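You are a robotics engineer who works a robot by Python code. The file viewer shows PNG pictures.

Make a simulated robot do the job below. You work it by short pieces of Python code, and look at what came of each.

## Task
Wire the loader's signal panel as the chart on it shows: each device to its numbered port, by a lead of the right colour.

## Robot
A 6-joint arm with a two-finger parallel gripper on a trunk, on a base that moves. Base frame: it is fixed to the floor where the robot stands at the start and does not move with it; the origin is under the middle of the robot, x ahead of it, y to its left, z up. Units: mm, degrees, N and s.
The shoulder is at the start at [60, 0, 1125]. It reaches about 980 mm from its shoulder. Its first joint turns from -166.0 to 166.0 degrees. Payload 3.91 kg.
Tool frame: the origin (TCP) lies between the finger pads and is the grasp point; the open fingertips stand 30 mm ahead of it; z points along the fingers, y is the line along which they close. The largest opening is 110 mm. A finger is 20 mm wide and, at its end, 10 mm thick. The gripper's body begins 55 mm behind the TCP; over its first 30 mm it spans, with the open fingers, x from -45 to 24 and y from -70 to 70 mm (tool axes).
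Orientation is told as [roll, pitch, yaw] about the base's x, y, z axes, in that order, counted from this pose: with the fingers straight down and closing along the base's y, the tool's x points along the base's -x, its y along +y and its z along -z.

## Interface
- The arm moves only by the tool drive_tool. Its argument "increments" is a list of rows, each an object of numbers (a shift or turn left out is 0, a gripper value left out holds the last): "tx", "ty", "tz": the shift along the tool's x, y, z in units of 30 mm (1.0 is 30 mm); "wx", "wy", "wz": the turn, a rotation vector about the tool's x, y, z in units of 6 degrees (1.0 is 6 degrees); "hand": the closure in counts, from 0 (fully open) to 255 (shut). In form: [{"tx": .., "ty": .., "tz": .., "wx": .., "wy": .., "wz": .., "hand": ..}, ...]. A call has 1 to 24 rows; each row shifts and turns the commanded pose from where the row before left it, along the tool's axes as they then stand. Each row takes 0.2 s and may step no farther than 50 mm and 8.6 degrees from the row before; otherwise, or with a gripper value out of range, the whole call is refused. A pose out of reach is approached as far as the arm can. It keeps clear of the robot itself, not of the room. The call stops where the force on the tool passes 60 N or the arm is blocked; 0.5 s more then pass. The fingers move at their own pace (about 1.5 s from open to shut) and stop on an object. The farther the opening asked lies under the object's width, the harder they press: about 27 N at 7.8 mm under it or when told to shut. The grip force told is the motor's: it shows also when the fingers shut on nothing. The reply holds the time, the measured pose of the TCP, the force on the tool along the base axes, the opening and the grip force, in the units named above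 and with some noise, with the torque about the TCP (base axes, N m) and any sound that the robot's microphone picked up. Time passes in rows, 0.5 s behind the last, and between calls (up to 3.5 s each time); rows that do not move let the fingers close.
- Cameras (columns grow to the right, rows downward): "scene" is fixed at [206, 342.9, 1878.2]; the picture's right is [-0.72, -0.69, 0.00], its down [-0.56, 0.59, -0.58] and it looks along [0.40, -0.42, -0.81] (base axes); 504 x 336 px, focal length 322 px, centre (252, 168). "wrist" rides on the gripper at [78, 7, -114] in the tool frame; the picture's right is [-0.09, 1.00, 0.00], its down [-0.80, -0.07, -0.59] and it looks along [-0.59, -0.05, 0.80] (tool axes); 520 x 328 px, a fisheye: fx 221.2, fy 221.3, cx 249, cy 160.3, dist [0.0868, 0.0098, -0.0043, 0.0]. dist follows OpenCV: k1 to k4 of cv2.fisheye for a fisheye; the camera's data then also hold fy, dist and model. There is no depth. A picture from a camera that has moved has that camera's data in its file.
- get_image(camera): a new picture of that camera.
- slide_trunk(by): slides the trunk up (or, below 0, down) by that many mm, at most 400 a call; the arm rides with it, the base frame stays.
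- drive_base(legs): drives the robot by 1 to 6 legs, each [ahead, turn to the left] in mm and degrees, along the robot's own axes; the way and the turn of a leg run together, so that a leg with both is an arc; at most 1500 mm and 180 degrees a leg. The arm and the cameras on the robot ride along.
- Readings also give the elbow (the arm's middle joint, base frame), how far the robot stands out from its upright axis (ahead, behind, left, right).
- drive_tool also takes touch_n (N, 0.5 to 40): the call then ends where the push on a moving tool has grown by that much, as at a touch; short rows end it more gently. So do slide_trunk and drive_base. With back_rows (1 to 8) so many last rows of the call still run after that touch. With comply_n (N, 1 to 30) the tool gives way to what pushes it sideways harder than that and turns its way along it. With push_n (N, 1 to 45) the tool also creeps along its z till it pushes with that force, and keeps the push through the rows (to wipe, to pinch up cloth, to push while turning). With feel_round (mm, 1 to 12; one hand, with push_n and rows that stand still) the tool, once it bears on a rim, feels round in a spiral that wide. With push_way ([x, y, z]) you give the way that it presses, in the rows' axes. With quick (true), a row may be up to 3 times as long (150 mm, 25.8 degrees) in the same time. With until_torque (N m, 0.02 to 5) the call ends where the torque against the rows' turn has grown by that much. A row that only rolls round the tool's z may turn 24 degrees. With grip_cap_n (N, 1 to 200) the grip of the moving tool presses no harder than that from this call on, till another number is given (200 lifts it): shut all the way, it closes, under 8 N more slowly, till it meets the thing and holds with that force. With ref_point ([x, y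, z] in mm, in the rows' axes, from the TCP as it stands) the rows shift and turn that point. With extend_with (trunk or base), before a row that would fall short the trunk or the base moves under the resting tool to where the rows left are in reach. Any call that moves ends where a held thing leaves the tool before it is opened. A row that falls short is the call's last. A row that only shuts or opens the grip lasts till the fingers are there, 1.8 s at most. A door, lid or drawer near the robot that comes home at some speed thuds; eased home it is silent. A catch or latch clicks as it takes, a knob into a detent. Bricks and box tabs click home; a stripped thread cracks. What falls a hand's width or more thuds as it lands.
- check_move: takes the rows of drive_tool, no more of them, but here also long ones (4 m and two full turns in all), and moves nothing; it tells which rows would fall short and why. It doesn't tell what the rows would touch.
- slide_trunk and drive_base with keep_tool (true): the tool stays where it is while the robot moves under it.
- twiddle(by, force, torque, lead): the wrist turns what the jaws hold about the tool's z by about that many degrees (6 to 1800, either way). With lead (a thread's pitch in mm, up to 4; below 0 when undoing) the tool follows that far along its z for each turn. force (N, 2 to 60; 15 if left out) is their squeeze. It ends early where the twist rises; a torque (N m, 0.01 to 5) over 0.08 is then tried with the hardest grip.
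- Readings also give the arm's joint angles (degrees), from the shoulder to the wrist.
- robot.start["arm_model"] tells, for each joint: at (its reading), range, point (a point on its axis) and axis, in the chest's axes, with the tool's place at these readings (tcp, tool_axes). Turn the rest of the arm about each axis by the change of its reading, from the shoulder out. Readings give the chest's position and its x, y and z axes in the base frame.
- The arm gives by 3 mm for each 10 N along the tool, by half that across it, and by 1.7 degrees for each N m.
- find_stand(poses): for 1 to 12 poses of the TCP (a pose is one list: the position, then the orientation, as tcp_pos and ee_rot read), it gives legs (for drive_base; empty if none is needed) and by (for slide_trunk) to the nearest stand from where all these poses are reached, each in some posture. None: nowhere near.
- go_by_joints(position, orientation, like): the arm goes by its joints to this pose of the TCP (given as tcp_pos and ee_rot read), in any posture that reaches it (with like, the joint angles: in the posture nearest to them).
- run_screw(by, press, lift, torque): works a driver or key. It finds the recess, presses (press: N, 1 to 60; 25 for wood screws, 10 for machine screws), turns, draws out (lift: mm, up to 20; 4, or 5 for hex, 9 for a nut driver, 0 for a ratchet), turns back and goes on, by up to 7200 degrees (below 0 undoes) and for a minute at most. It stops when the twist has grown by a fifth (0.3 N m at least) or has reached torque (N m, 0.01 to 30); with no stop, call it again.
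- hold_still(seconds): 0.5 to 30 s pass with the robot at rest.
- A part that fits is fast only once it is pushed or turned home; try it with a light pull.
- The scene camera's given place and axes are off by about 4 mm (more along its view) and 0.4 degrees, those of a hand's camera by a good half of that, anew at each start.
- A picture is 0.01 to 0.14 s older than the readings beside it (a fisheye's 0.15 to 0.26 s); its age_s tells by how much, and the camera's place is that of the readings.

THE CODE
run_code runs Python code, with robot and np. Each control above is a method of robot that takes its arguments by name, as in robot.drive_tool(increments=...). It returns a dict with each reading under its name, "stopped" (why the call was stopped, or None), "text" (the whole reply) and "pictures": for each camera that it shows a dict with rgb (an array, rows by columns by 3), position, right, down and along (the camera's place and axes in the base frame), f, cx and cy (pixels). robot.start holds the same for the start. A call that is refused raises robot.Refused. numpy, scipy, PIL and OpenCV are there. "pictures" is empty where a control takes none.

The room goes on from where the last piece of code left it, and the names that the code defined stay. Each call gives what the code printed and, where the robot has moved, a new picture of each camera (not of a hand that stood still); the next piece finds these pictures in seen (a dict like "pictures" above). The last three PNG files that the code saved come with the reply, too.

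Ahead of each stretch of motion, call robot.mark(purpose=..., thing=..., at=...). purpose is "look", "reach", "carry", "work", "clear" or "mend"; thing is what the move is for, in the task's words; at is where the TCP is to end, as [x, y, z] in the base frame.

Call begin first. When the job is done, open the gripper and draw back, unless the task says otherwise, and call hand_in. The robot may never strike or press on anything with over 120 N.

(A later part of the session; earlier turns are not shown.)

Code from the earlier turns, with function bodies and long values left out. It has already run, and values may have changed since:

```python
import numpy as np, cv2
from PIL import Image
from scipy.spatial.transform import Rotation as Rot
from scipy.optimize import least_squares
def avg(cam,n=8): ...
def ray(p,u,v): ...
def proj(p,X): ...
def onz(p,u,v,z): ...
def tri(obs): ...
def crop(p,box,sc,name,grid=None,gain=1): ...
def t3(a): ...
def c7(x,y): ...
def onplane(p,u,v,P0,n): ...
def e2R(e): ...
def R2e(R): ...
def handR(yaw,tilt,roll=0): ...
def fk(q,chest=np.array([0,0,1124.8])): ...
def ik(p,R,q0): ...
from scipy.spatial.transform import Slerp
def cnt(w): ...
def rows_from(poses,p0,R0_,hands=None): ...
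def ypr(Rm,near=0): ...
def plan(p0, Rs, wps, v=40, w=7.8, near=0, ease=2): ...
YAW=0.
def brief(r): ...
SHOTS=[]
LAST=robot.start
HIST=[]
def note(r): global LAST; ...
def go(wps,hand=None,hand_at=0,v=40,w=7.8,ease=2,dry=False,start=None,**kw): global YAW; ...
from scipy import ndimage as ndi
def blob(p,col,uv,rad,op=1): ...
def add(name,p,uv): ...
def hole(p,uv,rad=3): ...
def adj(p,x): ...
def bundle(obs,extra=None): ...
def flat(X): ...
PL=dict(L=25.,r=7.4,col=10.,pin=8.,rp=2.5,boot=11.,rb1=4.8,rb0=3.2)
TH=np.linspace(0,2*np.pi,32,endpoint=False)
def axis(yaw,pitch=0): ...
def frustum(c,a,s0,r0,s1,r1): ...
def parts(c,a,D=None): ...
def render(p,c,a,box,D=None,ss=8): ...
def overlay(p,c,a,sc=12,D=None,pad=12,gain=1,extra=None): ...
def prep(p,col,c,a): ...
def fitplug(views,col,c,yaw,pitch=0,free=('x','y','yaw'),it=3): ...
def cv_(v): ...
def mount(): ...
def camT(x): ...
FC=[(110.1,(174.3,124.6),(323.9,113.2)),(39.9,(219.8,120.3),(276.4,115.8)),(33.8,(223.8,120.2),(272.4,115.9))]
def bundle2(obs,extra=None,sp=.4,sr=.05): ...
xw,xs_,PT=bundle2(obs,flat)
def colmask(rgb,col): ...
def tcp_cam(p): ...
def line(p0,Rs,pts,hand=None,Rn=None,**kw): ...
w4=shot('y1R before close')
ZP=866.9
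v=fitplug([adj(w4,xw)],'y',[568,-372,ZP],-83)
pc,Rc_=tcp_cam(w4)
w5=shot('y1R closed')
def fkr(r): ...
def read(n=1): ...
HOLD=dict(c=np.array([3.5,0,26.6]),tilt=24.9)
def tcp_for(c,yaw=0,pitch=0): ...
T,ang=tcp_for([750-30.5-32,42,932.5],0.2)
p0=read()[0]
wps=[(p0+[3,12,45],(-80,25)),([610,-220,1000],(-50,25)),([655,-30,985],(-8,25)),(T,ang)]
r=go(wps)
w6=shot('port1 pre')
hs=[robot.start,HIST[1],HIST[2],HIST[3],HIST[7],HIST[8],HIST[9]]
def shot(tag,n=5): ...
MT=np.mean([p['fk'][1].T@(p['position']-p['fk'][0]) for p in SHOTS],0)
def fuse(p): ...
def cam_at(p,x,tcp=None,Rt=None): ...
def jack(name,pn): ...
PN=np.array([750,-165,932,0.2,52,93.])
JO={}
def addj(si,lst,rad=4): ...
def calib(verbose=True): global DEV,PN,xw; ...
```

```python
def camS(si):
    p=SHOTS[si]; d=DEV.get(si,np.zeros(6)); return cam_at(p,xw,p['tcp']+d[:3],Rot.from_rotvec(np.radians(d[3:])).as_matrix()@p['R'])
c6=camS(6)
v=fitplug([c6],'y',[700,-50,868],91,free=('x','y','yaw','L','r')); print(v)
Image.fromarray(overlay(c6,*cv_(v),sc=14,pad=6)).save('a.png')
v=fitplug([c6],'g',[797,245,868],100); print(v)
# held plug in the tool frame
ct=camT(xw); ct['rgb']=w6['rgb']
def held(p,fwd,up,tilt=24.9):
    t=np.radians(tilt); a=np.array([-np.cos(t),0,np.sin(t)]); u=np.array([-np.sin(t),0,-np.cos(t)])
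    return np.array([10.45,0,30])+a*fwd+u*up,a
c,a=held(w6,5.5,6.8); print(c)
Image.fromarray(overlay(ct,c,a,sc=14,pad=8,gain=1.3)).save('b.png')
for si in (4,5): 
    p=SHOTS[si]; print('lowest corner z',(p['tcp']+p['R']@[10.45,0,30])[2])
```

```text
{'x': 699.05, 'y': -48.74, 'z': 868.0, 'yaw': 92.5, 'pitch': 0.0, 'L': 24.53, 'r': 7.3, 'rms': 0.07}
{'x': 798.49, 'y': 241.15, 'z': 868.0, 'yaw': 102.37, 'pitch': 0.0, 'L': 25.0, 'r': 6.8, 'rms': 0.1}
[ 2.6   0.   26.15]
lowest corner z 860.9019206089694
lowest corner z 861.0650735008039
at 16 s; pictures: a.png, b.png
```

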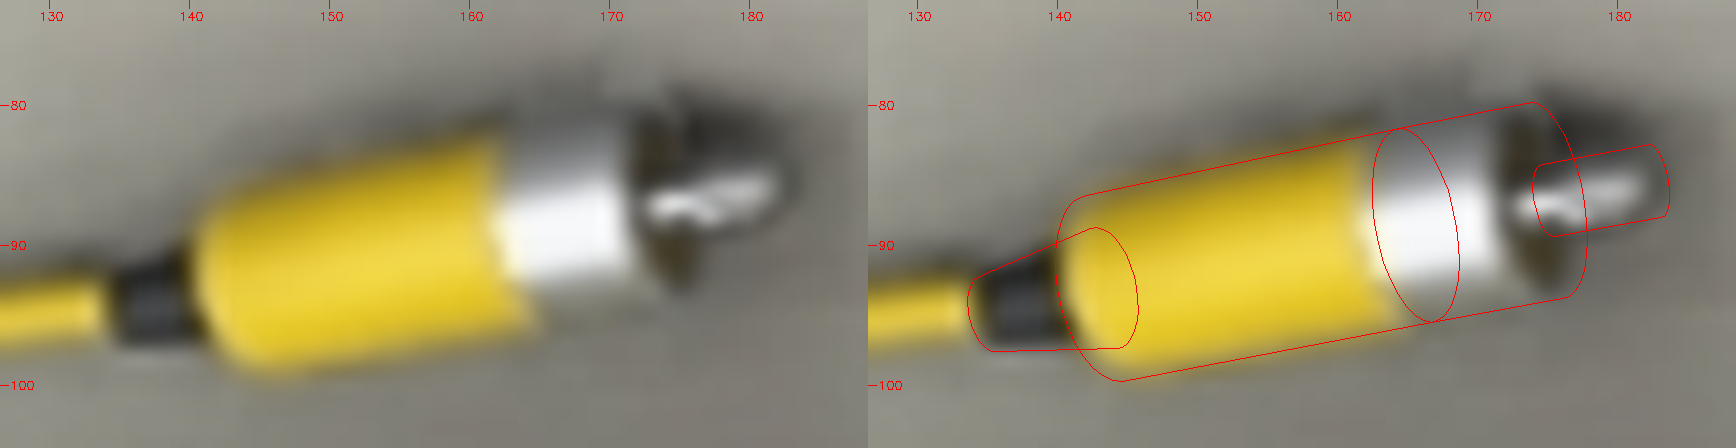

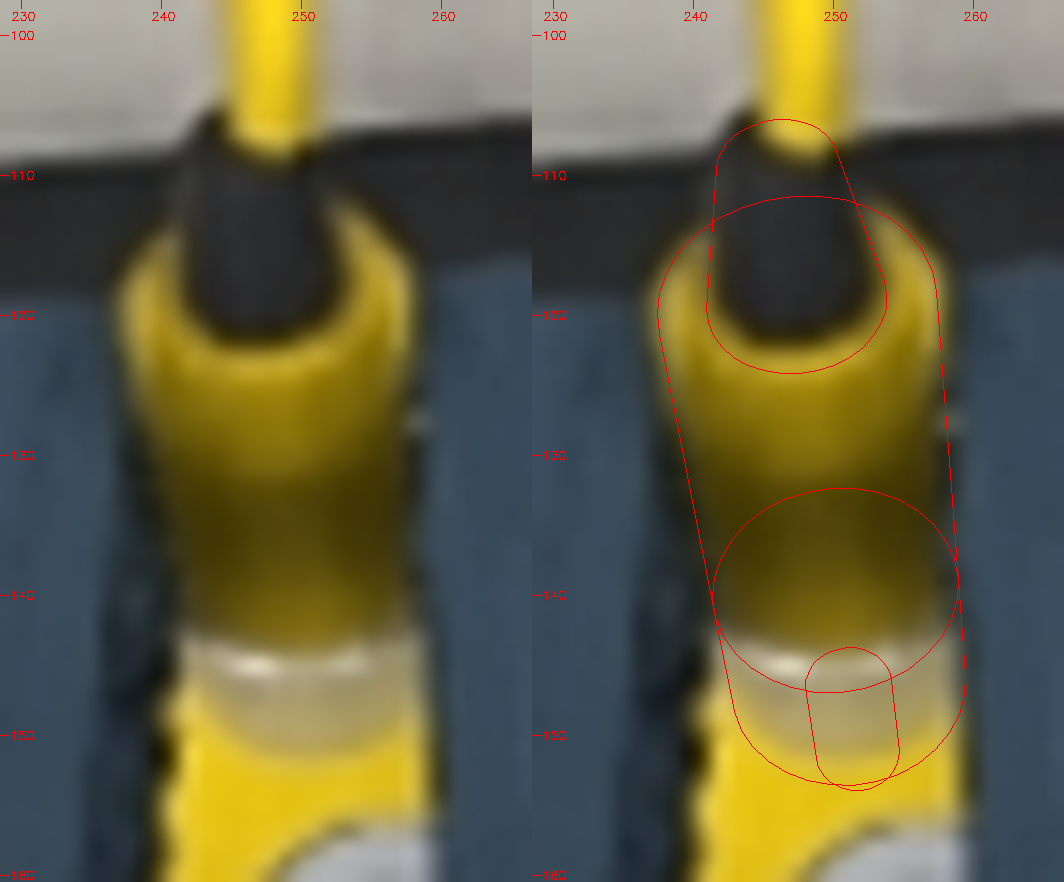

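```python
PL.update(L=24,r=7,col=10,boot=10,rb1=4.2,rb0=2.8)
def prof(p,v0=100,v1=165):
    vs=np.arange(v0,v1,.25); us=247+(vs-118)*(250.3-247)/(150-118)
    im=p['rgb'].astype(np.float32)
    return vs,np.mean([np.stack([ndi.map_coordinates(im[...,c],[vs,us+d],order=3) for c in range(3)],1) for d in (-1,0,1)],0)
def edges(p):
    vs,pr=prof(p); g=np.linalg.norm(np.gradient(pr,axis=0),axis=1)*4
    i=[k for k in range(1,len(g)-1) if g[k]>=g[k-1] and g[k]>g[k+1] and g[k]>12]
    return [(float(vs[k]),int(g[k])) for k in i]
print(edges(w5)); print(edges(w6))
def model_edges(fwd,up,tilt):
    c,a=held(None,fwd,up,24.9); t=np.radians(tilt); a=np.array([-np.cos(t),0,np.sin(t)]); u=np.array([-np.sin(t),0,-np.cos(t)]); ct=camT(xw)
    return np.array([proj(ct,c+a*s+u*rr)[1] for s,rr in [(-12,4.2),(12,7),(22,7)]]),c,a
for fwd,up in [(5.5,6.8),(3.5,6.8),(3,6.8),(3,6.3),(4,6.3)]: print(fwd,up,model_edges(fwd,up,24.9)[0])
v=fitplug([camS(4)],'y',[568,-372,867.9],-83); print(v, SHOTS[4]['R'].T@(cv_(v)[0]-SHOTS[4]['tcp']-DEV[4][:3]))
print(jack('P1',PN), SHOTS[6]['tcp']+DEV[6][:3])
```

```text
[(109.75, 98), (111.75, 23), (120.75, 16), (122.5, 51), (136.5, 13), (138.75, 12), (145.5, 66), (151.75, 42)]
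[(105.25, 19), (107.75, 67), (122.5, 91), (124.75, 32), (131.5, 22), (144.25, 61), (146.0, 15), (151.75, 26), (157.0, 36), (158.5, 41), (163.0, 20)]
5.5 6.8 [124.4  146.83 153.48]
3.5 6.8 [122.55 145.41 152.2 ]
3 6.8 [122.09 145.06 151.88]
3 6.3 [121.49 144.49 151.33]
4 6.3 [122.43 145.21 151.98]
{'x': 567.04, 'y': -369.61, 'z': 867.9, 'yaw': -82.7, 'pitch': 0.0, 'L': 24.0, 'r': 7.0, 'rms': 0.23} [ 6.15  1.82 22.68]
[743.34  45.49 933.82] [682.47  43.38 957.55]
at 16 s; pictures: none, as the robot has not moved
```

```python
c,a=held(None,3.6,6.4); HOLD=dict(c=c,a=a,tilt=24.9)
p0=SHOTS[6]['tcp']+DEV[6][:3]; Rs=Rot.from_rotvec(np.radians(DEV[6][3:])).as_matrix()@SHOTS[6]['R']
nrm=axis(PN[3]); Rn=handR(PN[3],24.9); J=jack('P1',PN)
def tcp_at(depth): return J+nrm*depth-Rn@(HOLD['c']+30*HOLD['a'])
print(p0,tcp_at(-6),tcp_at(0),tcp_at(8))
robot.mark(purpose='work',thing='yellow lead into port 1',at=[float(x) for x in tcp_at(8)])
pts=[p0+(tcp_at(-12)-p0)*s for s in (.4,.8,1)]+[tcp_at(d) for d in [-9,-6,-4]+list(np.arange(-3,11,1.))]
r=line(p0,Rs,pts,Rn=Rn,touch_n=4)
w7=shot('port1 touch')
print('tip depth',(w7['tcp']+w7['R']@(HOLD['c']+30*HOLD['a'])-J), edges(w7))
crop(w7,(0,0,520,328),3,'a.png',20)
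crop(w7,(205,90,295,180),12,'b.png',10,1.3)
```

```text
[682.47  43.38 957.55] [700.59  44.9  959.03] [706.59  44.98 959.03] [714.59  45.09 959.03]
{'t': 19.3, 'tcp_pos': [707.4, 44.6, 958.7], 'ee_rot': [-0.1, -25.0, 1.0], 'ft_force': [-1.0, -0.4, 0.7], 'wrist_torque': [-0.01, -0.03, 0.03], 'width': 12.4, 'gripper_force': 27.1, 'joint angles': [-4.4, 31.8, 0.0, 94.9, -3.4, 28.4, 6.1], 'stopped': "stopped in row 15: the force on the tool changed by as much as was asked; the commanded pose now lies on the row's line, as far along as the tool got"}
    ["joints allow a turn about the tool's z of: [160.0, -170.0]", "stopped in row 15: the force on the tool changed by as much as was asked; the commanded pose now lies on the row's line, as far along as the tool got"]
port1 touch 7 [706.76  44.07 959.45] [ 0.94 25.   -0.13]
tip depth [ 0.21 -0.9   0.48] [(107.25, 20), (109.0, 79), (122.25, 85), (123.75, 31), (131.5, 24), (144.25, 56), (146.75, 15), (152.25, 30), (158.5, 42), (159.75, 34)]
at 19 s; pictures: scene, wrist, a.png, b.png
```

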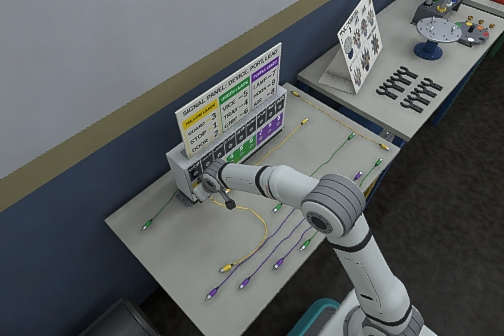

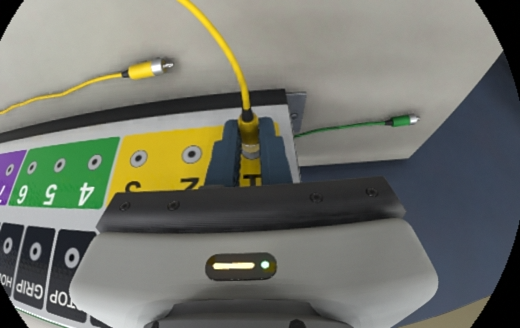

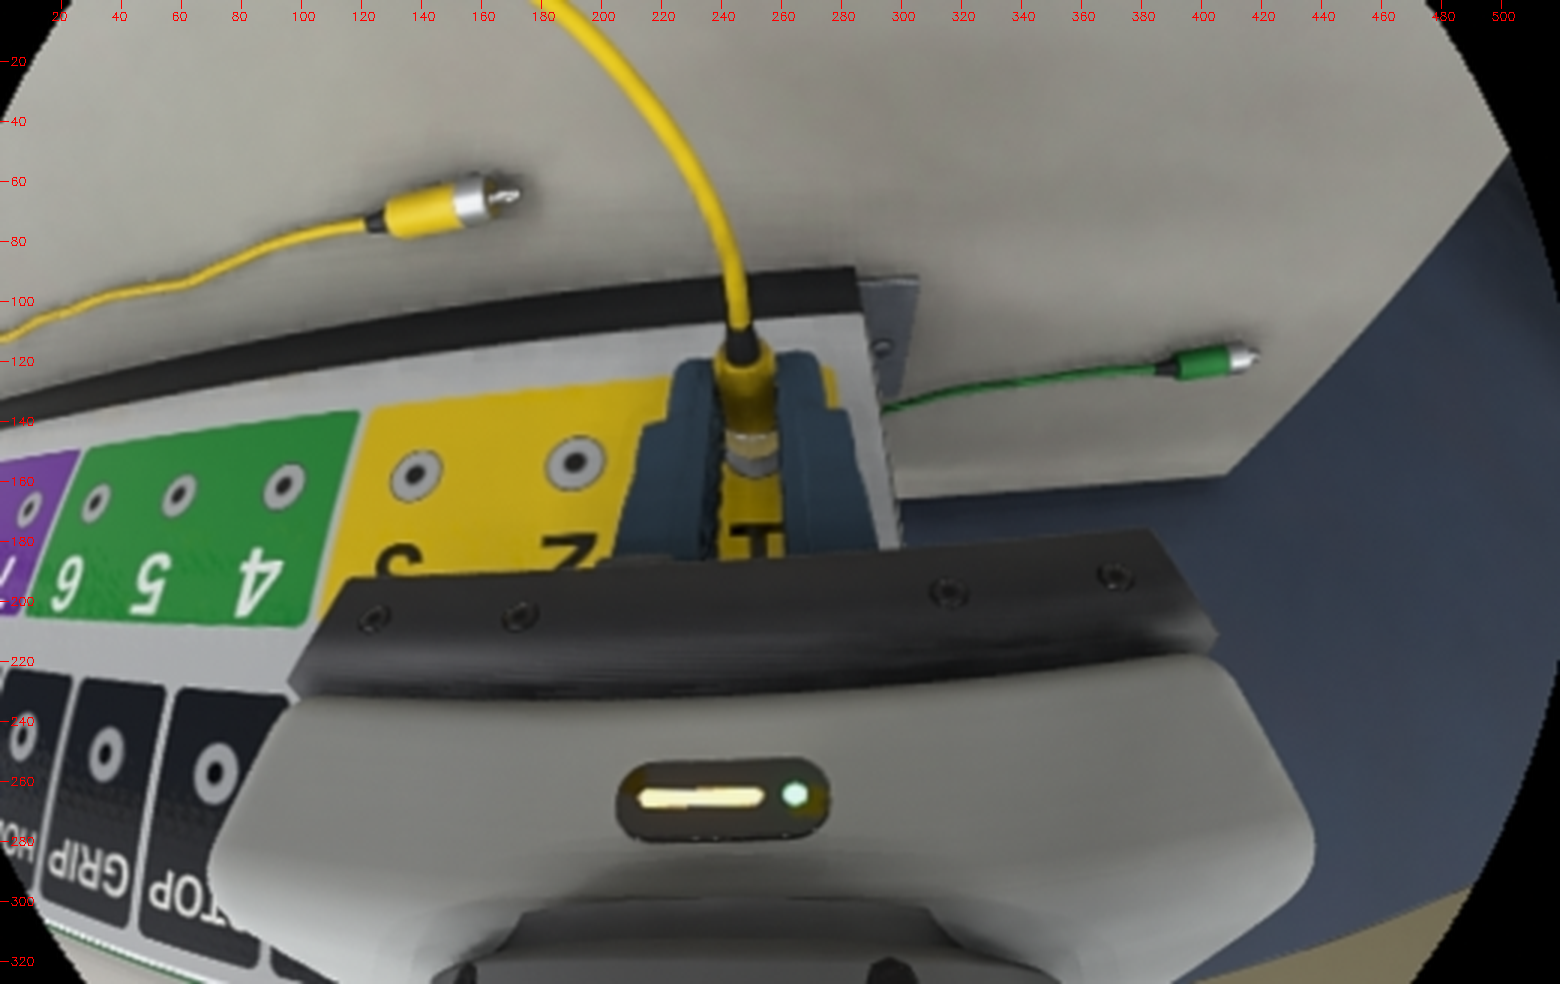

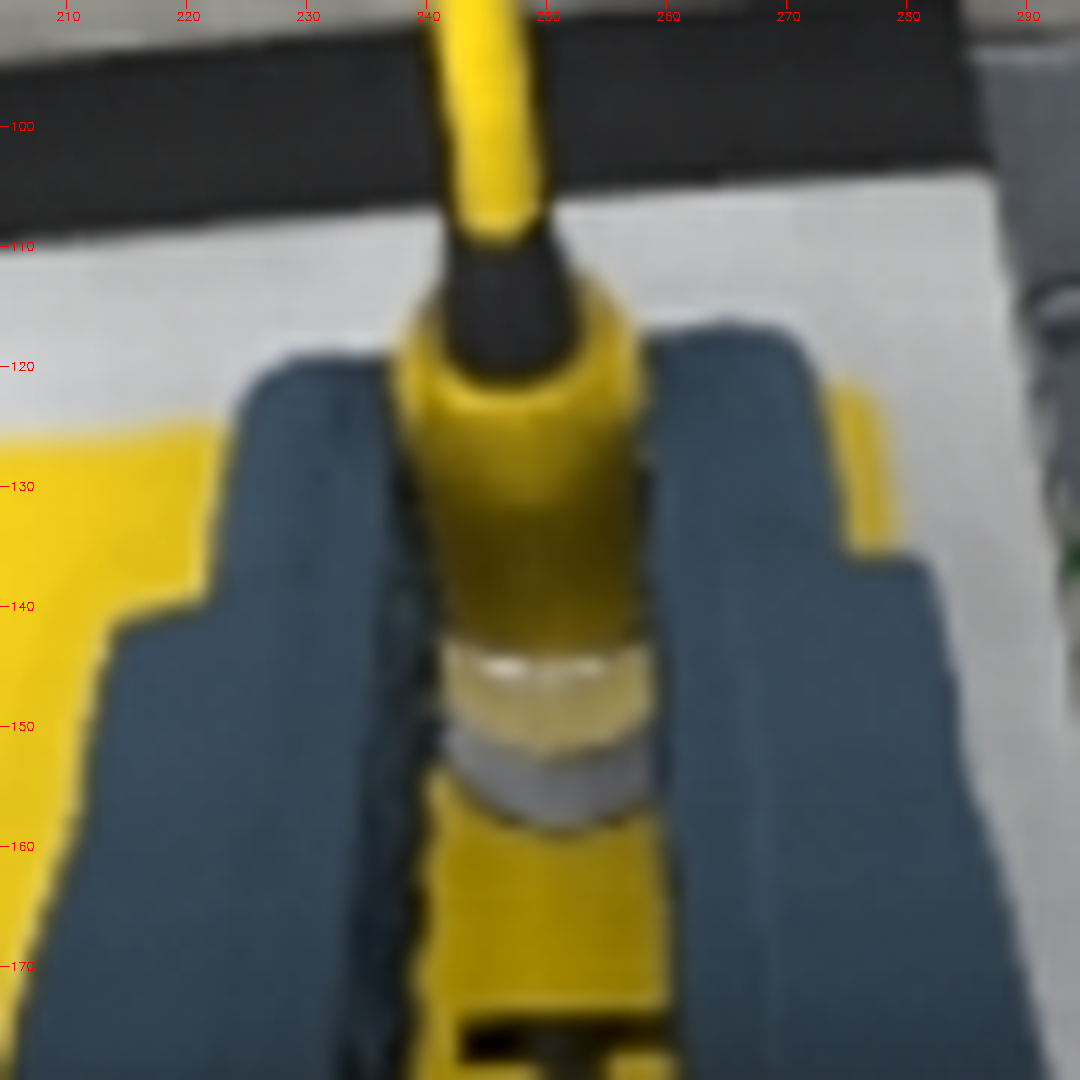

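```python
def jackpix(p,c,k,pn=None):
    # template fit of ring + hole round the predicted place; returns pixel or None
    pn=PN if pn is None else pn
    X=jack(k,pn); uv=proj(c,X)
    if not(9<uv[0]<511 and 9<uv[1]<319): return None
    if np.hypot(uv[0]-249,uv[1]-160)>262: return None
    e=axis(pn[3]+90); rr=max(np.linalg.norm(proj(c,X+[0,0,3])-uv),2.)
    try: h=hole(p,uv,int(np.ceil(rr))+1)
    except Exception: return None
    if np.linalg.norm(h-uv)>rr+1.5: return None
    g=p['rgb'].astype(np.float32); ring=np.array([X+5.3*(np.cos(t)*e+np.sin(t)*np.array([0,0,1])) for t in TH[::2]]); ru=proj(c,ring)+h-uv
    col=np.stack([ndi.map_coordinates(g[...,i],[ru[:,1],ru[:,0]],order=1) for i in range(3)],1); lum=col.mean(1)
    cen=ndi.map_coordinates(g.mean(-1),[[h[1]],[h[0]]],order=1)[0]
    if lum.min()<0.72*np.median(lum) or cen>0.55*np.median(lum) or np.median(lum)<60: return None
    if (np.ptp(col,axis=1)/lum).max()>0.55: return None
    return h
ALLJ=[a+str(i) for a in 'PD' for i in range(1,10)]; FILLED=set()
def findjacks(si,skip=()):
    p=SHOTS[si]; c=camS(si); out={}
    for k in ALLJ:
        if k in FILLED or k in skip: continue
        h=jackpix(p,c,k)
        if h is not None: out[k]=h
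    return out
o=findjacks(7); print(o)
for k,h in o.items(): JO[(7,k)]=h
calib()
def tipoff(si,k):
    d=DEV.get(si,np.zeros(6)); p=SHOTS[si]; Rt=Rot.from_rotvec(np.radians(d[3:])).as_matrix()@p['R']
    return p['tcp']+d[:3]+Rt@(HOLD['c']+30*HOLD['a'])-jack(k,PN)
print(tipoff(6,'P1'),tipoff(7,'P1'))
c7_=camS(7); X=jack('P1',PN); print(proj(c7_,X),proj(c7_,X+[0,0,8]),proj(c7_,X+[0,0,9]))
print(proj(camS(6),X),proj(camS(6),X+[0,0,8]),proj(camS(6),X+[0,0,9]))
```

```text
{'P2': array([191.22, 153.66]), 'P3': array([137.89, 157.79]), 'P4': array([ 94.09, 161.43]), 'P5': array([ 58.98, 164.53]), 'P6': array([ 31.17, 167.07]), 'D4': array([ 71.17, 257.25]), 'D5': array([ 34.58, 250.83])}
mount [-0.37  0.18 -1.99 -0.04 -0.12 -0.07] [0.39 0.86 0.97 0.07 0.12 0.08] 
panel [ 746.38 -163.91  933.84    0.75   52.24   92.54] [1.46 1.11 1.14 0.13 0.27 0.5 ] finger [10.34 30.04  0.67] rms 0.687234159976992
1 [ 0.01 -0.05 -0.36  0.01 -0.    0.03]
2 [ 0.63  0.83  1.14 -0.1  -0.01  0.05]
4 [-0.38 -0.49 -1.2   0.01  0.03 -0.02]
6 [ 0.02 -0.47  0.78  0.09  0.01 -0.11]
7 [-0.13  0.4  -0.13 -0.04  0.03 -0.  ]
jack res px [-0.06 -0.08  0.02 -0.01  0.35  0.03  0.03 -0.04 -0.16  0.07 -0.13 -0.04  0.07  0.07  0.12  0.02 -0.05 -0.02 -0.03  0.02  0.    0.02 -0.08  0.04 -0.01 -0.
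 -0.01 -0.04 -0.1  -0.04  0.04 -0.07  0.06 -0.03  0.06  0.1  -0.01 -0.03  0.04 -0.01 -0.07 -0.   -0.02 -0.02 -0.03 -0.01  0.06  0.01  0.03  0.05]
[-24.29  -2.28  -1.42] [-0.25 -0.07  0.31]
[251.65 149.3 ] [252.02 157.65] [252.07 158.72]
[256.06 164.2 ] [256.49 171.98] [256.55 172.98]
at 19 s; pictures: none, as the robot has not moved
```

```python
p0,Rs,_=read()
r=line(p0,Rs,[p0+nrm*d for d in np.arange(1,14,1.)],touch_n=14)
w8=shot('port1 pushed')
for k,h in findjacks(8).items(): JO[(8,k)]=h
calib(False); print(tipoff(8,'P1'),edges(w8))
crop(w8,(205,90,295,180),12,'b.png',10,1.3)
```

```text
{'t': 22.1, 'tcp_pos': [715.0, 44.5, 958.4], 'ee_rot': [-0.2, -24.2, 0.7], 'ft_force': [-15.2, 0.6, 3.2], 'wrist_torque': [0.02, 0.3, 0.0], 'width': 12.4, 'gripper_force': 27.3, 'joint angles': [-4.3, 33.1, 0.0, 92.4, -3.0, 30.4, 5.8], 'stopped': None}
    ["joints allow a turn about the tool's z of: [160.0, -170.0]", 'heard: snap']
port1 pushed 8 [714.51  44.24 958.98] [ 0.75 24.21 -0.08]
mount [-0.26  0.17 -1.91 -0.06 -0.15 -0.1 ] [0.36 0.85 0.96 0.07 0.12 0.07] 
panel [ 746.5  -164.08  933.56    0.72   52.23   92.53] [1.41 1.08 1.14 0.12 0.26 0.48] finger [10.27 30.05  0.66] rms 0.6733145538120657
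[6.92 0.03 0.3 ] [(107.25, 23), (108.75, 101), (122.25, 88), (123.75, 30), (131.5, 27), (144.5, 67), (146.5, 20), (150.5, 13), (153.25, 36), (155.25, 25)]
at 22 s; pictures: scene, wrist, b.png
```

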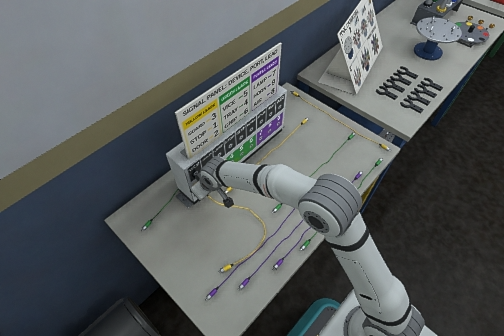

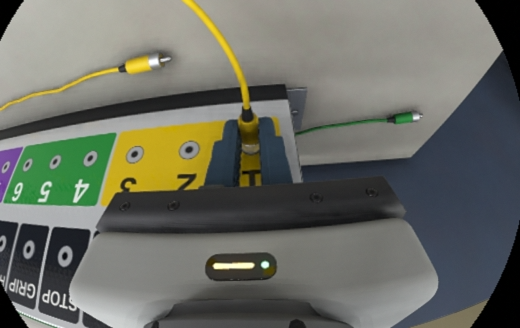

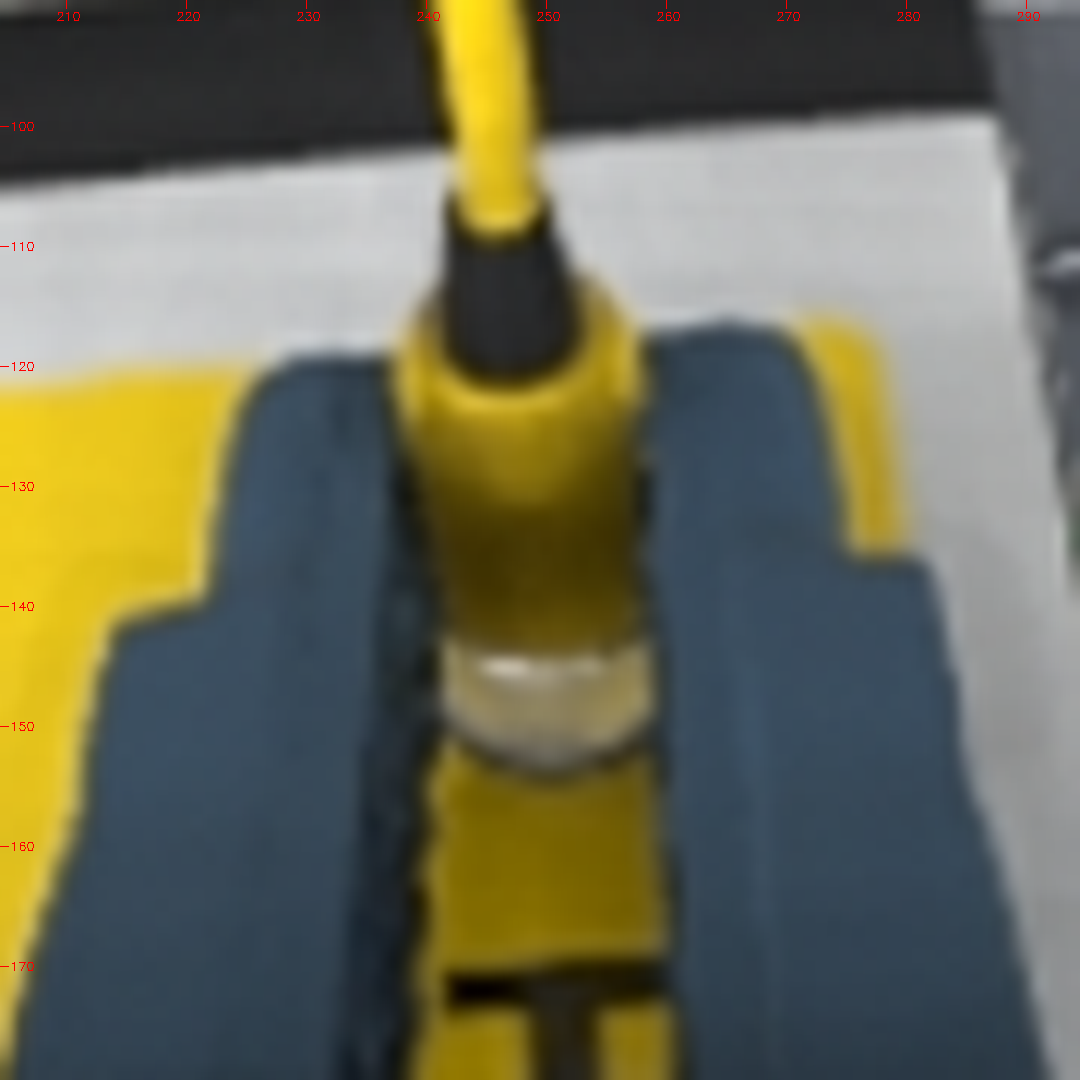

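```python
p0,Rs,_=read()
r=line(p0,Rn,[p0-nrm*d for d in (2.5,5,6.2,6.2,6.2)])
print(r['text'])
w9=shot('port1 pull')
for k,h in findjacks(9).items(): JO[(9,k)]=h
calib(False); print(tipoff(9,'P1'),edges(w9))
crop(w9,(205,90,295,180),12,'b.png',10,1.3)
```

```text
{'t': 23.2, 'tcp_pos': [714.5, 44.4, 957.9], 'ee_rot': [0.0, -25.2, 1.0], 'ft_force': [2.0, 2.2, 2.4], 'wrist_torque': [0.03, -0.05, 0.05], 'width': 12.4, 'gripper_force': 26.8, 'joint angles': [-4.3, 32.6, 0.0, 93.5, -3.0, 28.8, 5.7], 'stopped': None}
    ['mean force: [0.98, 1.72, 2.17]', "joints allow a turn about the tool's z of: [160.0, -170.0]"]
t: 23.2
tcp_pos: [714.5, 44.4, 957.9]
ee_rot: [0.0, -25.2, 1.0]
ft_force: [2.0, 2.2, 2.4]
mean force: [0.98, 1.72, 2.17]
wrist_torque: [0.03, -0.05, 0.05]
width: 12.4
gripper_force: 26.8
joint angles: [-4.3, 32.6, 0.0, 93.5, -3.0, 28.8, 5.7]
elbow: [307.8, 17.9, 1332.8]
joints allow a turn about the tool's z of: [160.0, -170.0]
trunk travel left (down, up): [-440.0, 170.0]
robot x, y, heading: [-0.4, 2.6, -0.4]
stands out: [736.0, 260.0, 263.0, 263.0]
chest position: [0.6, 0.6, 1014.2]
chest axes: [[1.0, 0.0001, -0.0001], [-0.0001, 1.0, -0.0002], [0.0001, 0.0002, 1.0]]
port1 pull 9 [714.53  44.37 958.38] [ 0.92 25.2  -0.02]
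mount [-0.14  0.23 -1.91 -0.03 -0.19 -0.12] [0.35 0.85 0.97 0.06 0.11 0.07] 
panel [ 746.67 -164.15  933.32    0.71   52.26   92.57] [1.4  1.09 1.12 0.12 0.26 0.47] finger [10.29 30.05  0.66] rms 0.6543069523192122
[ 6.87 -0.01  0.27] [(107.25, 24), (108.75, 106), (122.25, 97), (123.75, 40), (129.75, 14), (131.5, 21), (144.5, 67), (146.5, 20), (150.25, 13), (153.5, 48), (155.25, 36)]
at 23 s; pictures: scene, wrist, b.png
```

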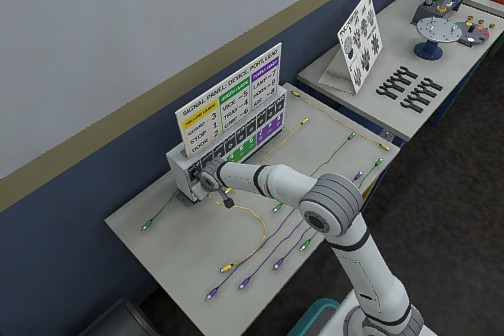

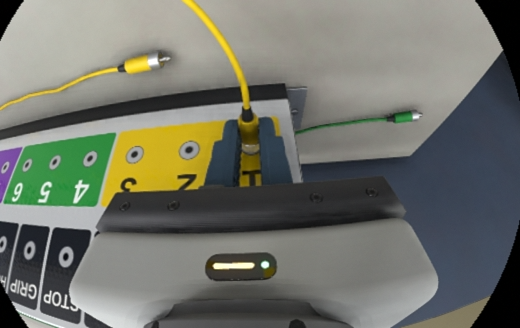

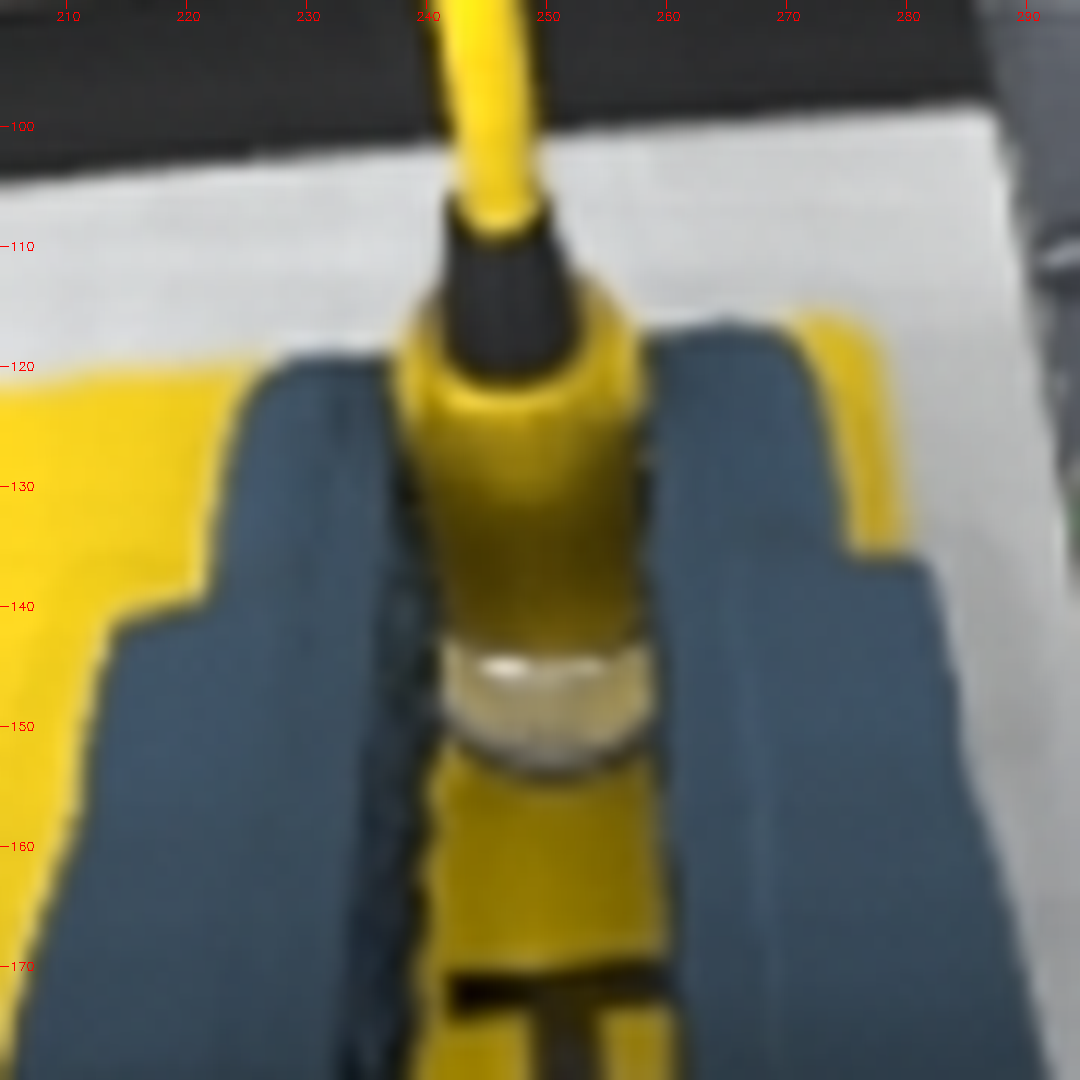

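```python
FILLED.add('P1'); ZT=861.; ZP=868.
def release(thing,w=30,d=42):
    p0,Rs,_=read(); T=p0-Rs[:,2]*d
    robot.mark(purpose='clear',thing=thing,at=[float(x) for x in T])
    rows=[{'hand':cnt(w)}]+[{'tz':-d*s/30} for s in (.2,.4,.4)]
    r=note(robot.drive_tool(increments=rows)); brief(r); return r
def grasp_tcp(c,yaw,tilt=25,fwd=5.,up=6.6):
    cc,a=held(None,fwd,up,tilt); return np.array(c,float)-handR(yaw,tilt)@cc
def wristpts(poses):
    return np.array([p-Rm[:,2]*205 for p,Rm in poses])
release('yellow lead in port 1')
Tg=grasp_tcp([711.5,-509,ZP],-66,28); Rg=handR(-66,28); pre=Tg-Rg[:,2]*32
wps=[([640,-60,1020],(-8,26)),([630,-380,1000],(-55,28)),(pre,(-66,28))]
ps=go(wps,dry=True); print(wristpts(ps)[-5:])
robot.mark(purpose='reach',thing='second yellow lead, right plug',at=[float(x) for x in Tg])
r=go(wps,hand=cnt(40),v=45)
w=shot('y2R pre')
c=cam_at(w,xw); v=fitplug([c],'y',[711.5,-509,ZP],-88); print(v)
crop(w,(0,0,520,328),3,'a.png',20); Image.fromarray(overlay(c,*cv_(v))).save('b.png')
```

```text
{'t': 24.9, 'tcp_pos': [696.9, 44.6, 994.5], 'ee_rot': [0.0, -25.2, 1.0], 'ft_force': [0.4, -0.6, -0.7], 'wrist_torque': [-0.02, 0.0, -0.02], 'width': 30.7, 'gripper_force': 0.1, 'joint angles': [-4.5, 27.9, 0.0, 95.2, -2.9, 31.7, 5.7], 'stopped': None}
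    ["joints allow a turn about the tool's z of: [160.0, -170.0]"]
18 rows every row is in reach
[[ 591.33 -334.59 1166.24]
 [ 613.72 -358.21 1146.37]
 [ 637.89 -378.8  1124.59]
 [ 654.17 -391.85 1109.61]
 [ 662.24 -398.35 1102.05]]
{'t': 28.7, 'tcp_pos': [700.3, -486.9, 922.9], 'ee_rot': [-0.3, -27.9, -65.8], 'ft_force': [0.0, 0.5, -0.1], 'wrist_torque': [0.05, 0.01, 0.02], 'width': 40.9, 'gripper_force': 0.1, 'joint angles': [33.6, 58.4, 0.0, 51.0, -19.8, 48.3, 42.6], 'stopped': None}
    ["joints allow a turn about the tool's z of: [130.0, -210.0]"]
y2R pre 10 [ 700.48 -487.01  923.52] [-65.81  27.9   -0.25]
{'x': 714.27, 'y': -505.59, 'z': 868.0, 'yaw': -88.19, 'pitch': 0.0, 'L': 24.0, 'r': 7.0, 'rms': 0.18}
at 29 s; pictures: scene, wrist, a.png, b.png
```

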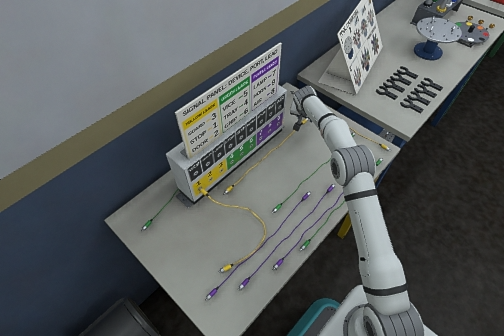

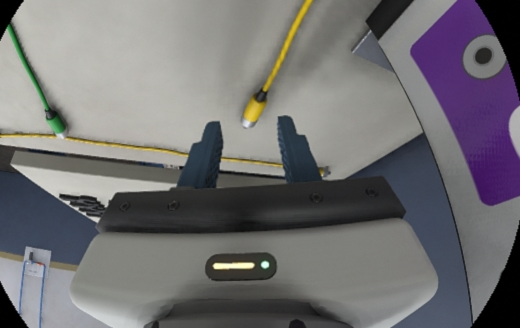

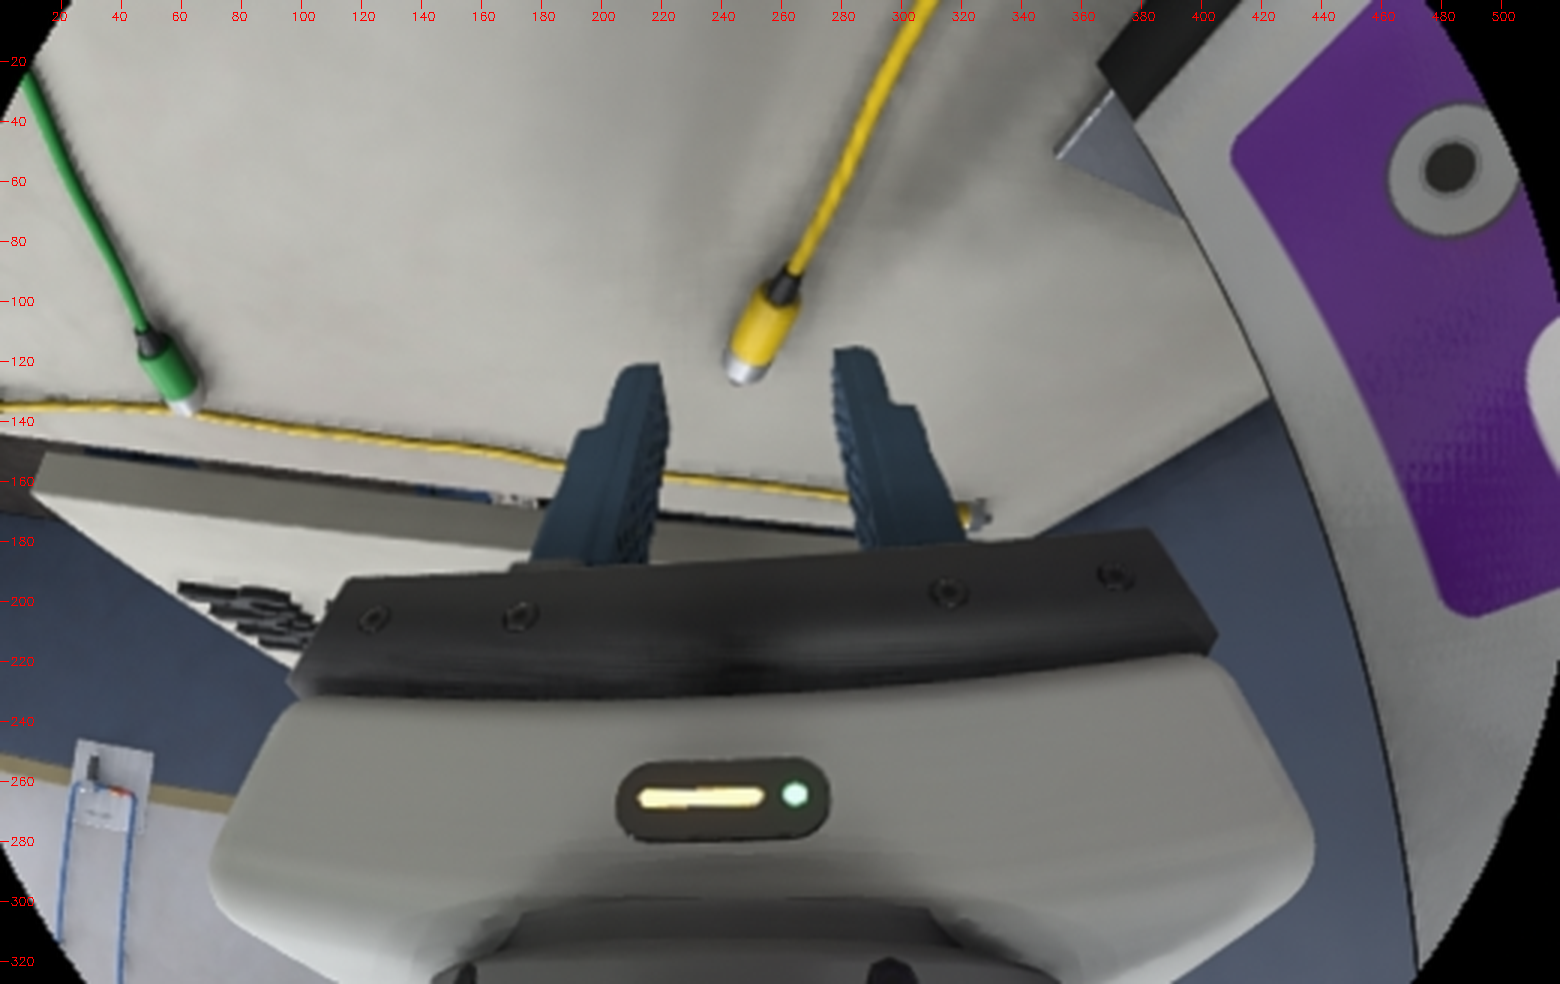

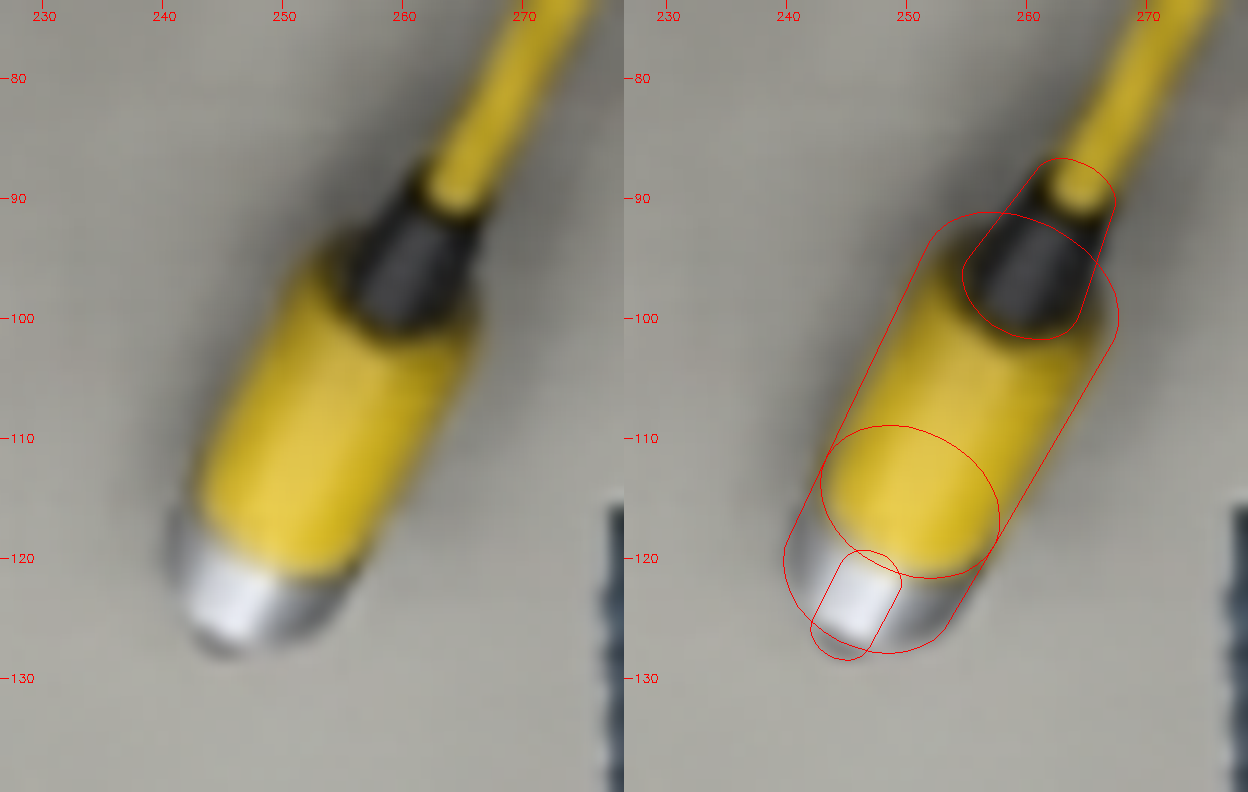

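```python
def descend(si,c,yaw,tilt,fwd=4.5,up=6.8,close=True,touch=4):
    p=SHOTS[si]; p0,Rs=p['tcp'],p['R']; Rg=handR(yaw,tilt); Tg=grasp_tcp(c,yaw,tilt,fwd,up)
    mid=Tg+[0,0,7]; pts=[p0+(mid-p0)*s for s in (.2,.47,.74,1)]+[Tg+[0,0,d] for d in (4,2,.8,0)]
    Rr=Slerp([0,1],Rot.from_matrix([Rs,Rg]))([.3,.6,.9,1,1,1,1,1]).as_matrix()
    rows=rows_from(list(zip(pts,Rr)),p0,Rs)
    r=note(robot.drive_tool(increments=rows,touch_n=touch)); brief(r)
    pp,Rp,_=read(); low=(pp+Rp@[10.3,0,30])[2]; print('target',Tg,'at',pp,'lowest corner',round(low,2))
    if close and np.linalg.norm(pp-Tg)<3:
        r=note(robot.drive_tool(increments=[{'hand':255}])); brief(r)
    return r
def held_fit(p,up,tilt0,vb=None,vc=None,vf=None):
    ed=edges(p); ct=camT(xw)
    def me(fwd,tilt):
        c,_=held(None,fwd,up,tilt0); t=np.radians(tilt); a=np.array([-np.cos(t),0,np.sin(t)]); u=np.array([-np.sin(t),0,-np.cos(t)])
        return np.array([proj(ct,c+a*s+u*rr)[1] for s,rr in [(-12,4.2),(12,7),(22,7)]]),c,a
    if vb is None: vb=max([e for e in ed if 117<e[0]<129],key=lambda e:e[1])[0]
    if vc is None: vc=max([e for e in ed if vb+18<e[0]<vb+25],key=lambda e:e[1])[0]
    if vf is None:
        cand=[e for e in ed if vc+5<e[0]<vc+8.6]; vf=max(cand,key=lambda e:e[1])[0] if cand else vc+7
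    r=least_squares(lambda x:np.r_[(me(*x)[0]-[vb,vc,vf])/[.4,.6,.4],(x[1]-tilt0)/1.0],[4,tilt0]); e,c,a=me(*r.x)
    print('edges',vb,vc,vf,'model',e,'fwd,tilt',r.x)
    return dict(c=c,a=a,tilt=r.x[1],fwd=r.x[0],up=up)
r=descend(10,cv_(v)[0],-66,27)
w=shot('y2R closed'); print(edges(w))
crop(w,(205,90,295,180),12,'b.png',10,1.3)
```

```text
{'t': 31.0, 'tcp_pos': [710.7, -499.4, 891.4], 'ee_rot': [0.0, -27.1, -66.0], 'ft_force': [-0.2, -0.1, -0.2], 'wrist_torque': [0.01, 0.0, -0.02], 'width': 40.9, 'gripper_force': 0.1, 'joint angles': [34.0, 64.0, 0.0, 44.6, -18.4, 49.4, 41.3], 'stopped': None}
    ["joints allow a turn about the tool's z of: [130.0, -210.0]"]
target [ 710.69 -497.54  892.67] at [ 711.37 -498.18  891.19] lowest corner 859.79
{'t': 32.0, 'tcp_pos': [710.9, -499.3, 891.5], 'ee_rot': [0.0, -27.1, -66.0], 'ft_force': [-0.6, 1.0, 0.3], 'wrist_torque': [-0.04, 0.01, -0.01], 'width': 12.6, 'gripper_force': 26.6, 'joint angles': [34.0, 64.1, 0.0, 44.5, -18.5, 49.4, 41.3], 'stopped': None}
    ['mean force: [-0.25, 0.1, 0.56]', "joints allow a turn about the tool's z of: [130.0, -210.0]"]
y2R closed 11 [ 711.3  -498.35  890.9 ] [-66.    27.14   0.06]
[(107.25, 12), (112.25, 56), (123.75, 26), (126.25, 31), (141.75, 13), (145.0, 47)]
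at 32 s; pictures: scene, wrist, b.png
```

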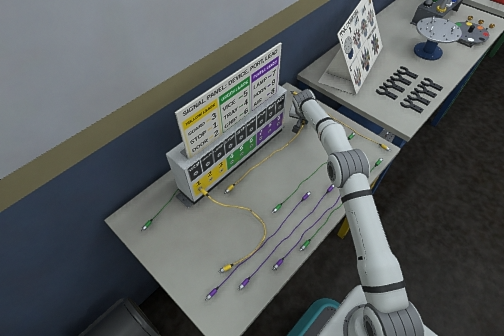

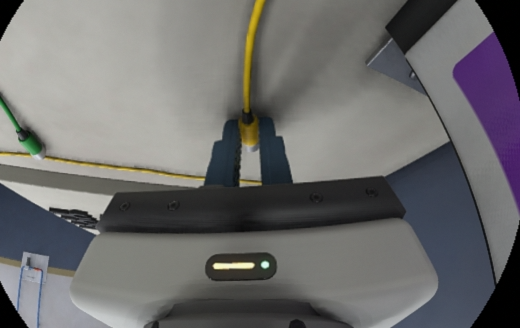

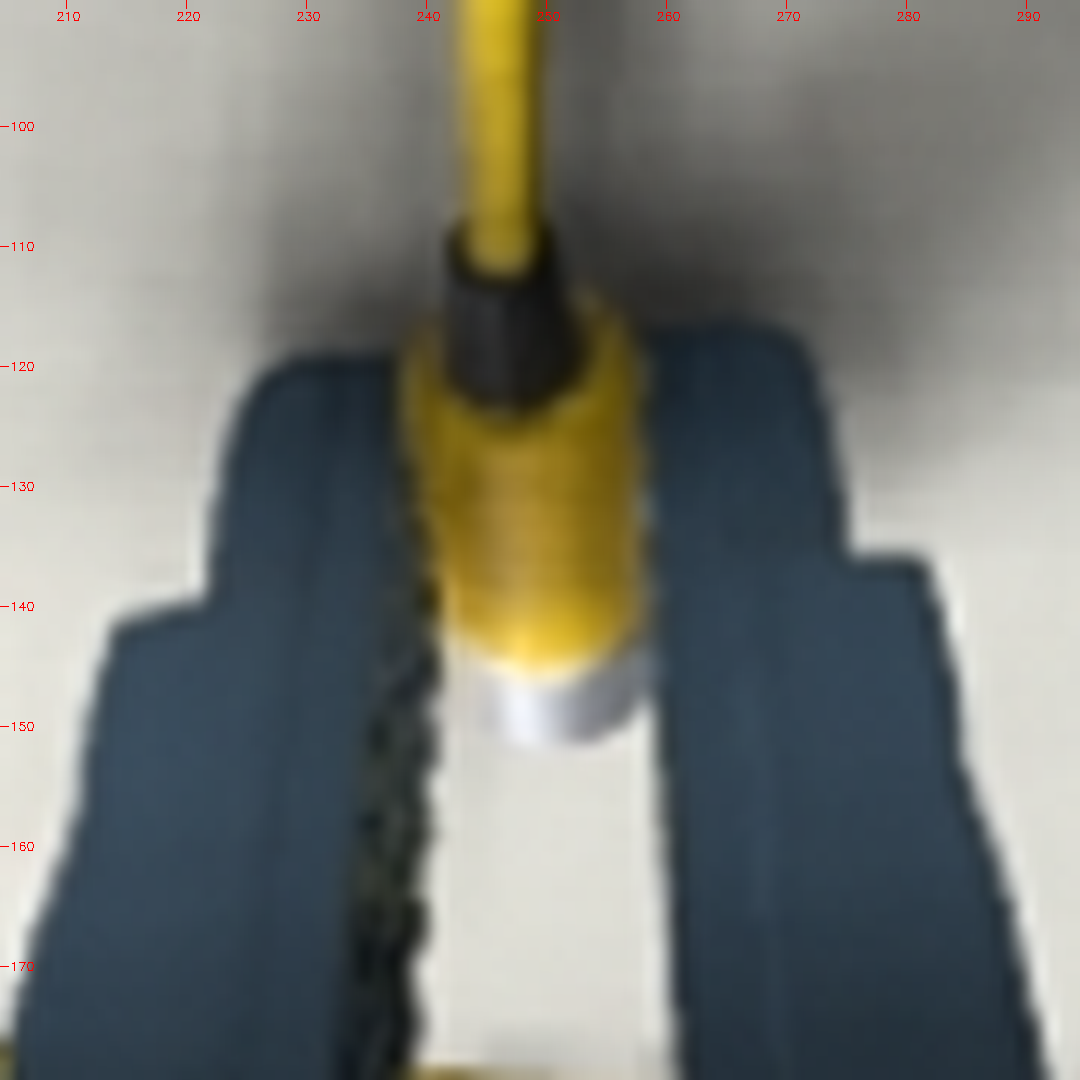

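```python
GR=dict(up=6.8,tilt=27.1)
def scene(n=4): return adj(avg('scene',n),xs_)
def mosaic(S,name,z=865,res=.75,marks=()):
    xs=np.arange(950,310,-res); ys=np.arange(360,-690,-res)
    X,Y=np.meshgrid(xs,ys,indexing='ij'); uv=proj(S,np.stack([X,Y,np.full_like(X,z)],-1)).astype(np.float32)
    im=cv2.remap(np.clip(S['rgb']*1.2,0,255).astype(np.uint8),uv[...,0],uv[...,1],cv2.INTER_CUBIC)
    for x in range(400,950,100):
        r=int((950-x)/res); cv2.line(im,(0,r),(14,r),(255,0,0)); cv2.putText(im,str(x),(16,r+4),0,.45,(255,0,0))
        for y in range(-600,360,100): cv2.drawMarker(im,(int((360-y)/res),r),(255,0,0),cv2.MARKER_CROSS,6,1)
    for y in range(-600,360,100):
        c=int((360-y)/res); cv2.line(im,(c,0),(c,14),(255,0,0)); cv2.putText(im,str(y),(c-14,28),0,.45,(255,0,0))
    Image.fromarray(im).save(name)
wps=[([690,-465,960],(-62,27)),([630,-370,1130],(-45,27)),([590,-220,1330],(-20,27)),([600,0,1385],(-5,27)),([650,200,1370],(0,27))]
ps=go(wps,dry=True,v=46,ease=3)
q=np.array(LAST['joint angles'])
for p,Rm in ps[::3]+[ps[-1]]:
    q,er=ik(p+[0,0,110],Rm,q); print(p,q,round(er,1))
mosaic(scene(),'a.png')
```

```text
25 rows every row is in reach
[ 708.51 -493.86  900.5 ] [ 33.85  62.38   0.    46.51 -18.43  49.08  41.09] 0.0
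[ 680.82 -451.33  986.51] [ 32.85  47.83   0.    61.44 -16.29  47.51  35.69] 0.0
[ 639.62 -390.18 1097.37] [31.73 31.56  0.   72.95 -9.95 49.94 21.62] 0.0
[ 611.04 -323.42 1208.95] [29.42 20.4   0.   73.14 -3.57 59.67  7.87] 0.0
[ 591.19 -244.63 1313.61] [25.07 14.14  0.   65.67  1.01 73.21 -2.17] 0.0
[ 592.56 -123.21 1366.11] [13.3  10.86  0.   61.51  0.73 80.64 -1.51] 0.0
[ 600.69    7.9  1385.  ] [-1.99 11.47  0.   57.49 -3.05 84.22  6.29] 0.0
[ 629.2   137.6  1380.12] [-16.26  20.22   0.    45.7   -7.65  88.13  15.55] 0.0
[ 650.  200. 1370.] [-21.92  28.75   0.    33.61  -9.76  92.31  19.34] 0.0
[ 650.  200. 1370.] [-21.92  28.75   0.    33.61  -9.76  92.31  19.34] 0.0
at 32 s; pictures: scene, wrist, a.png
```

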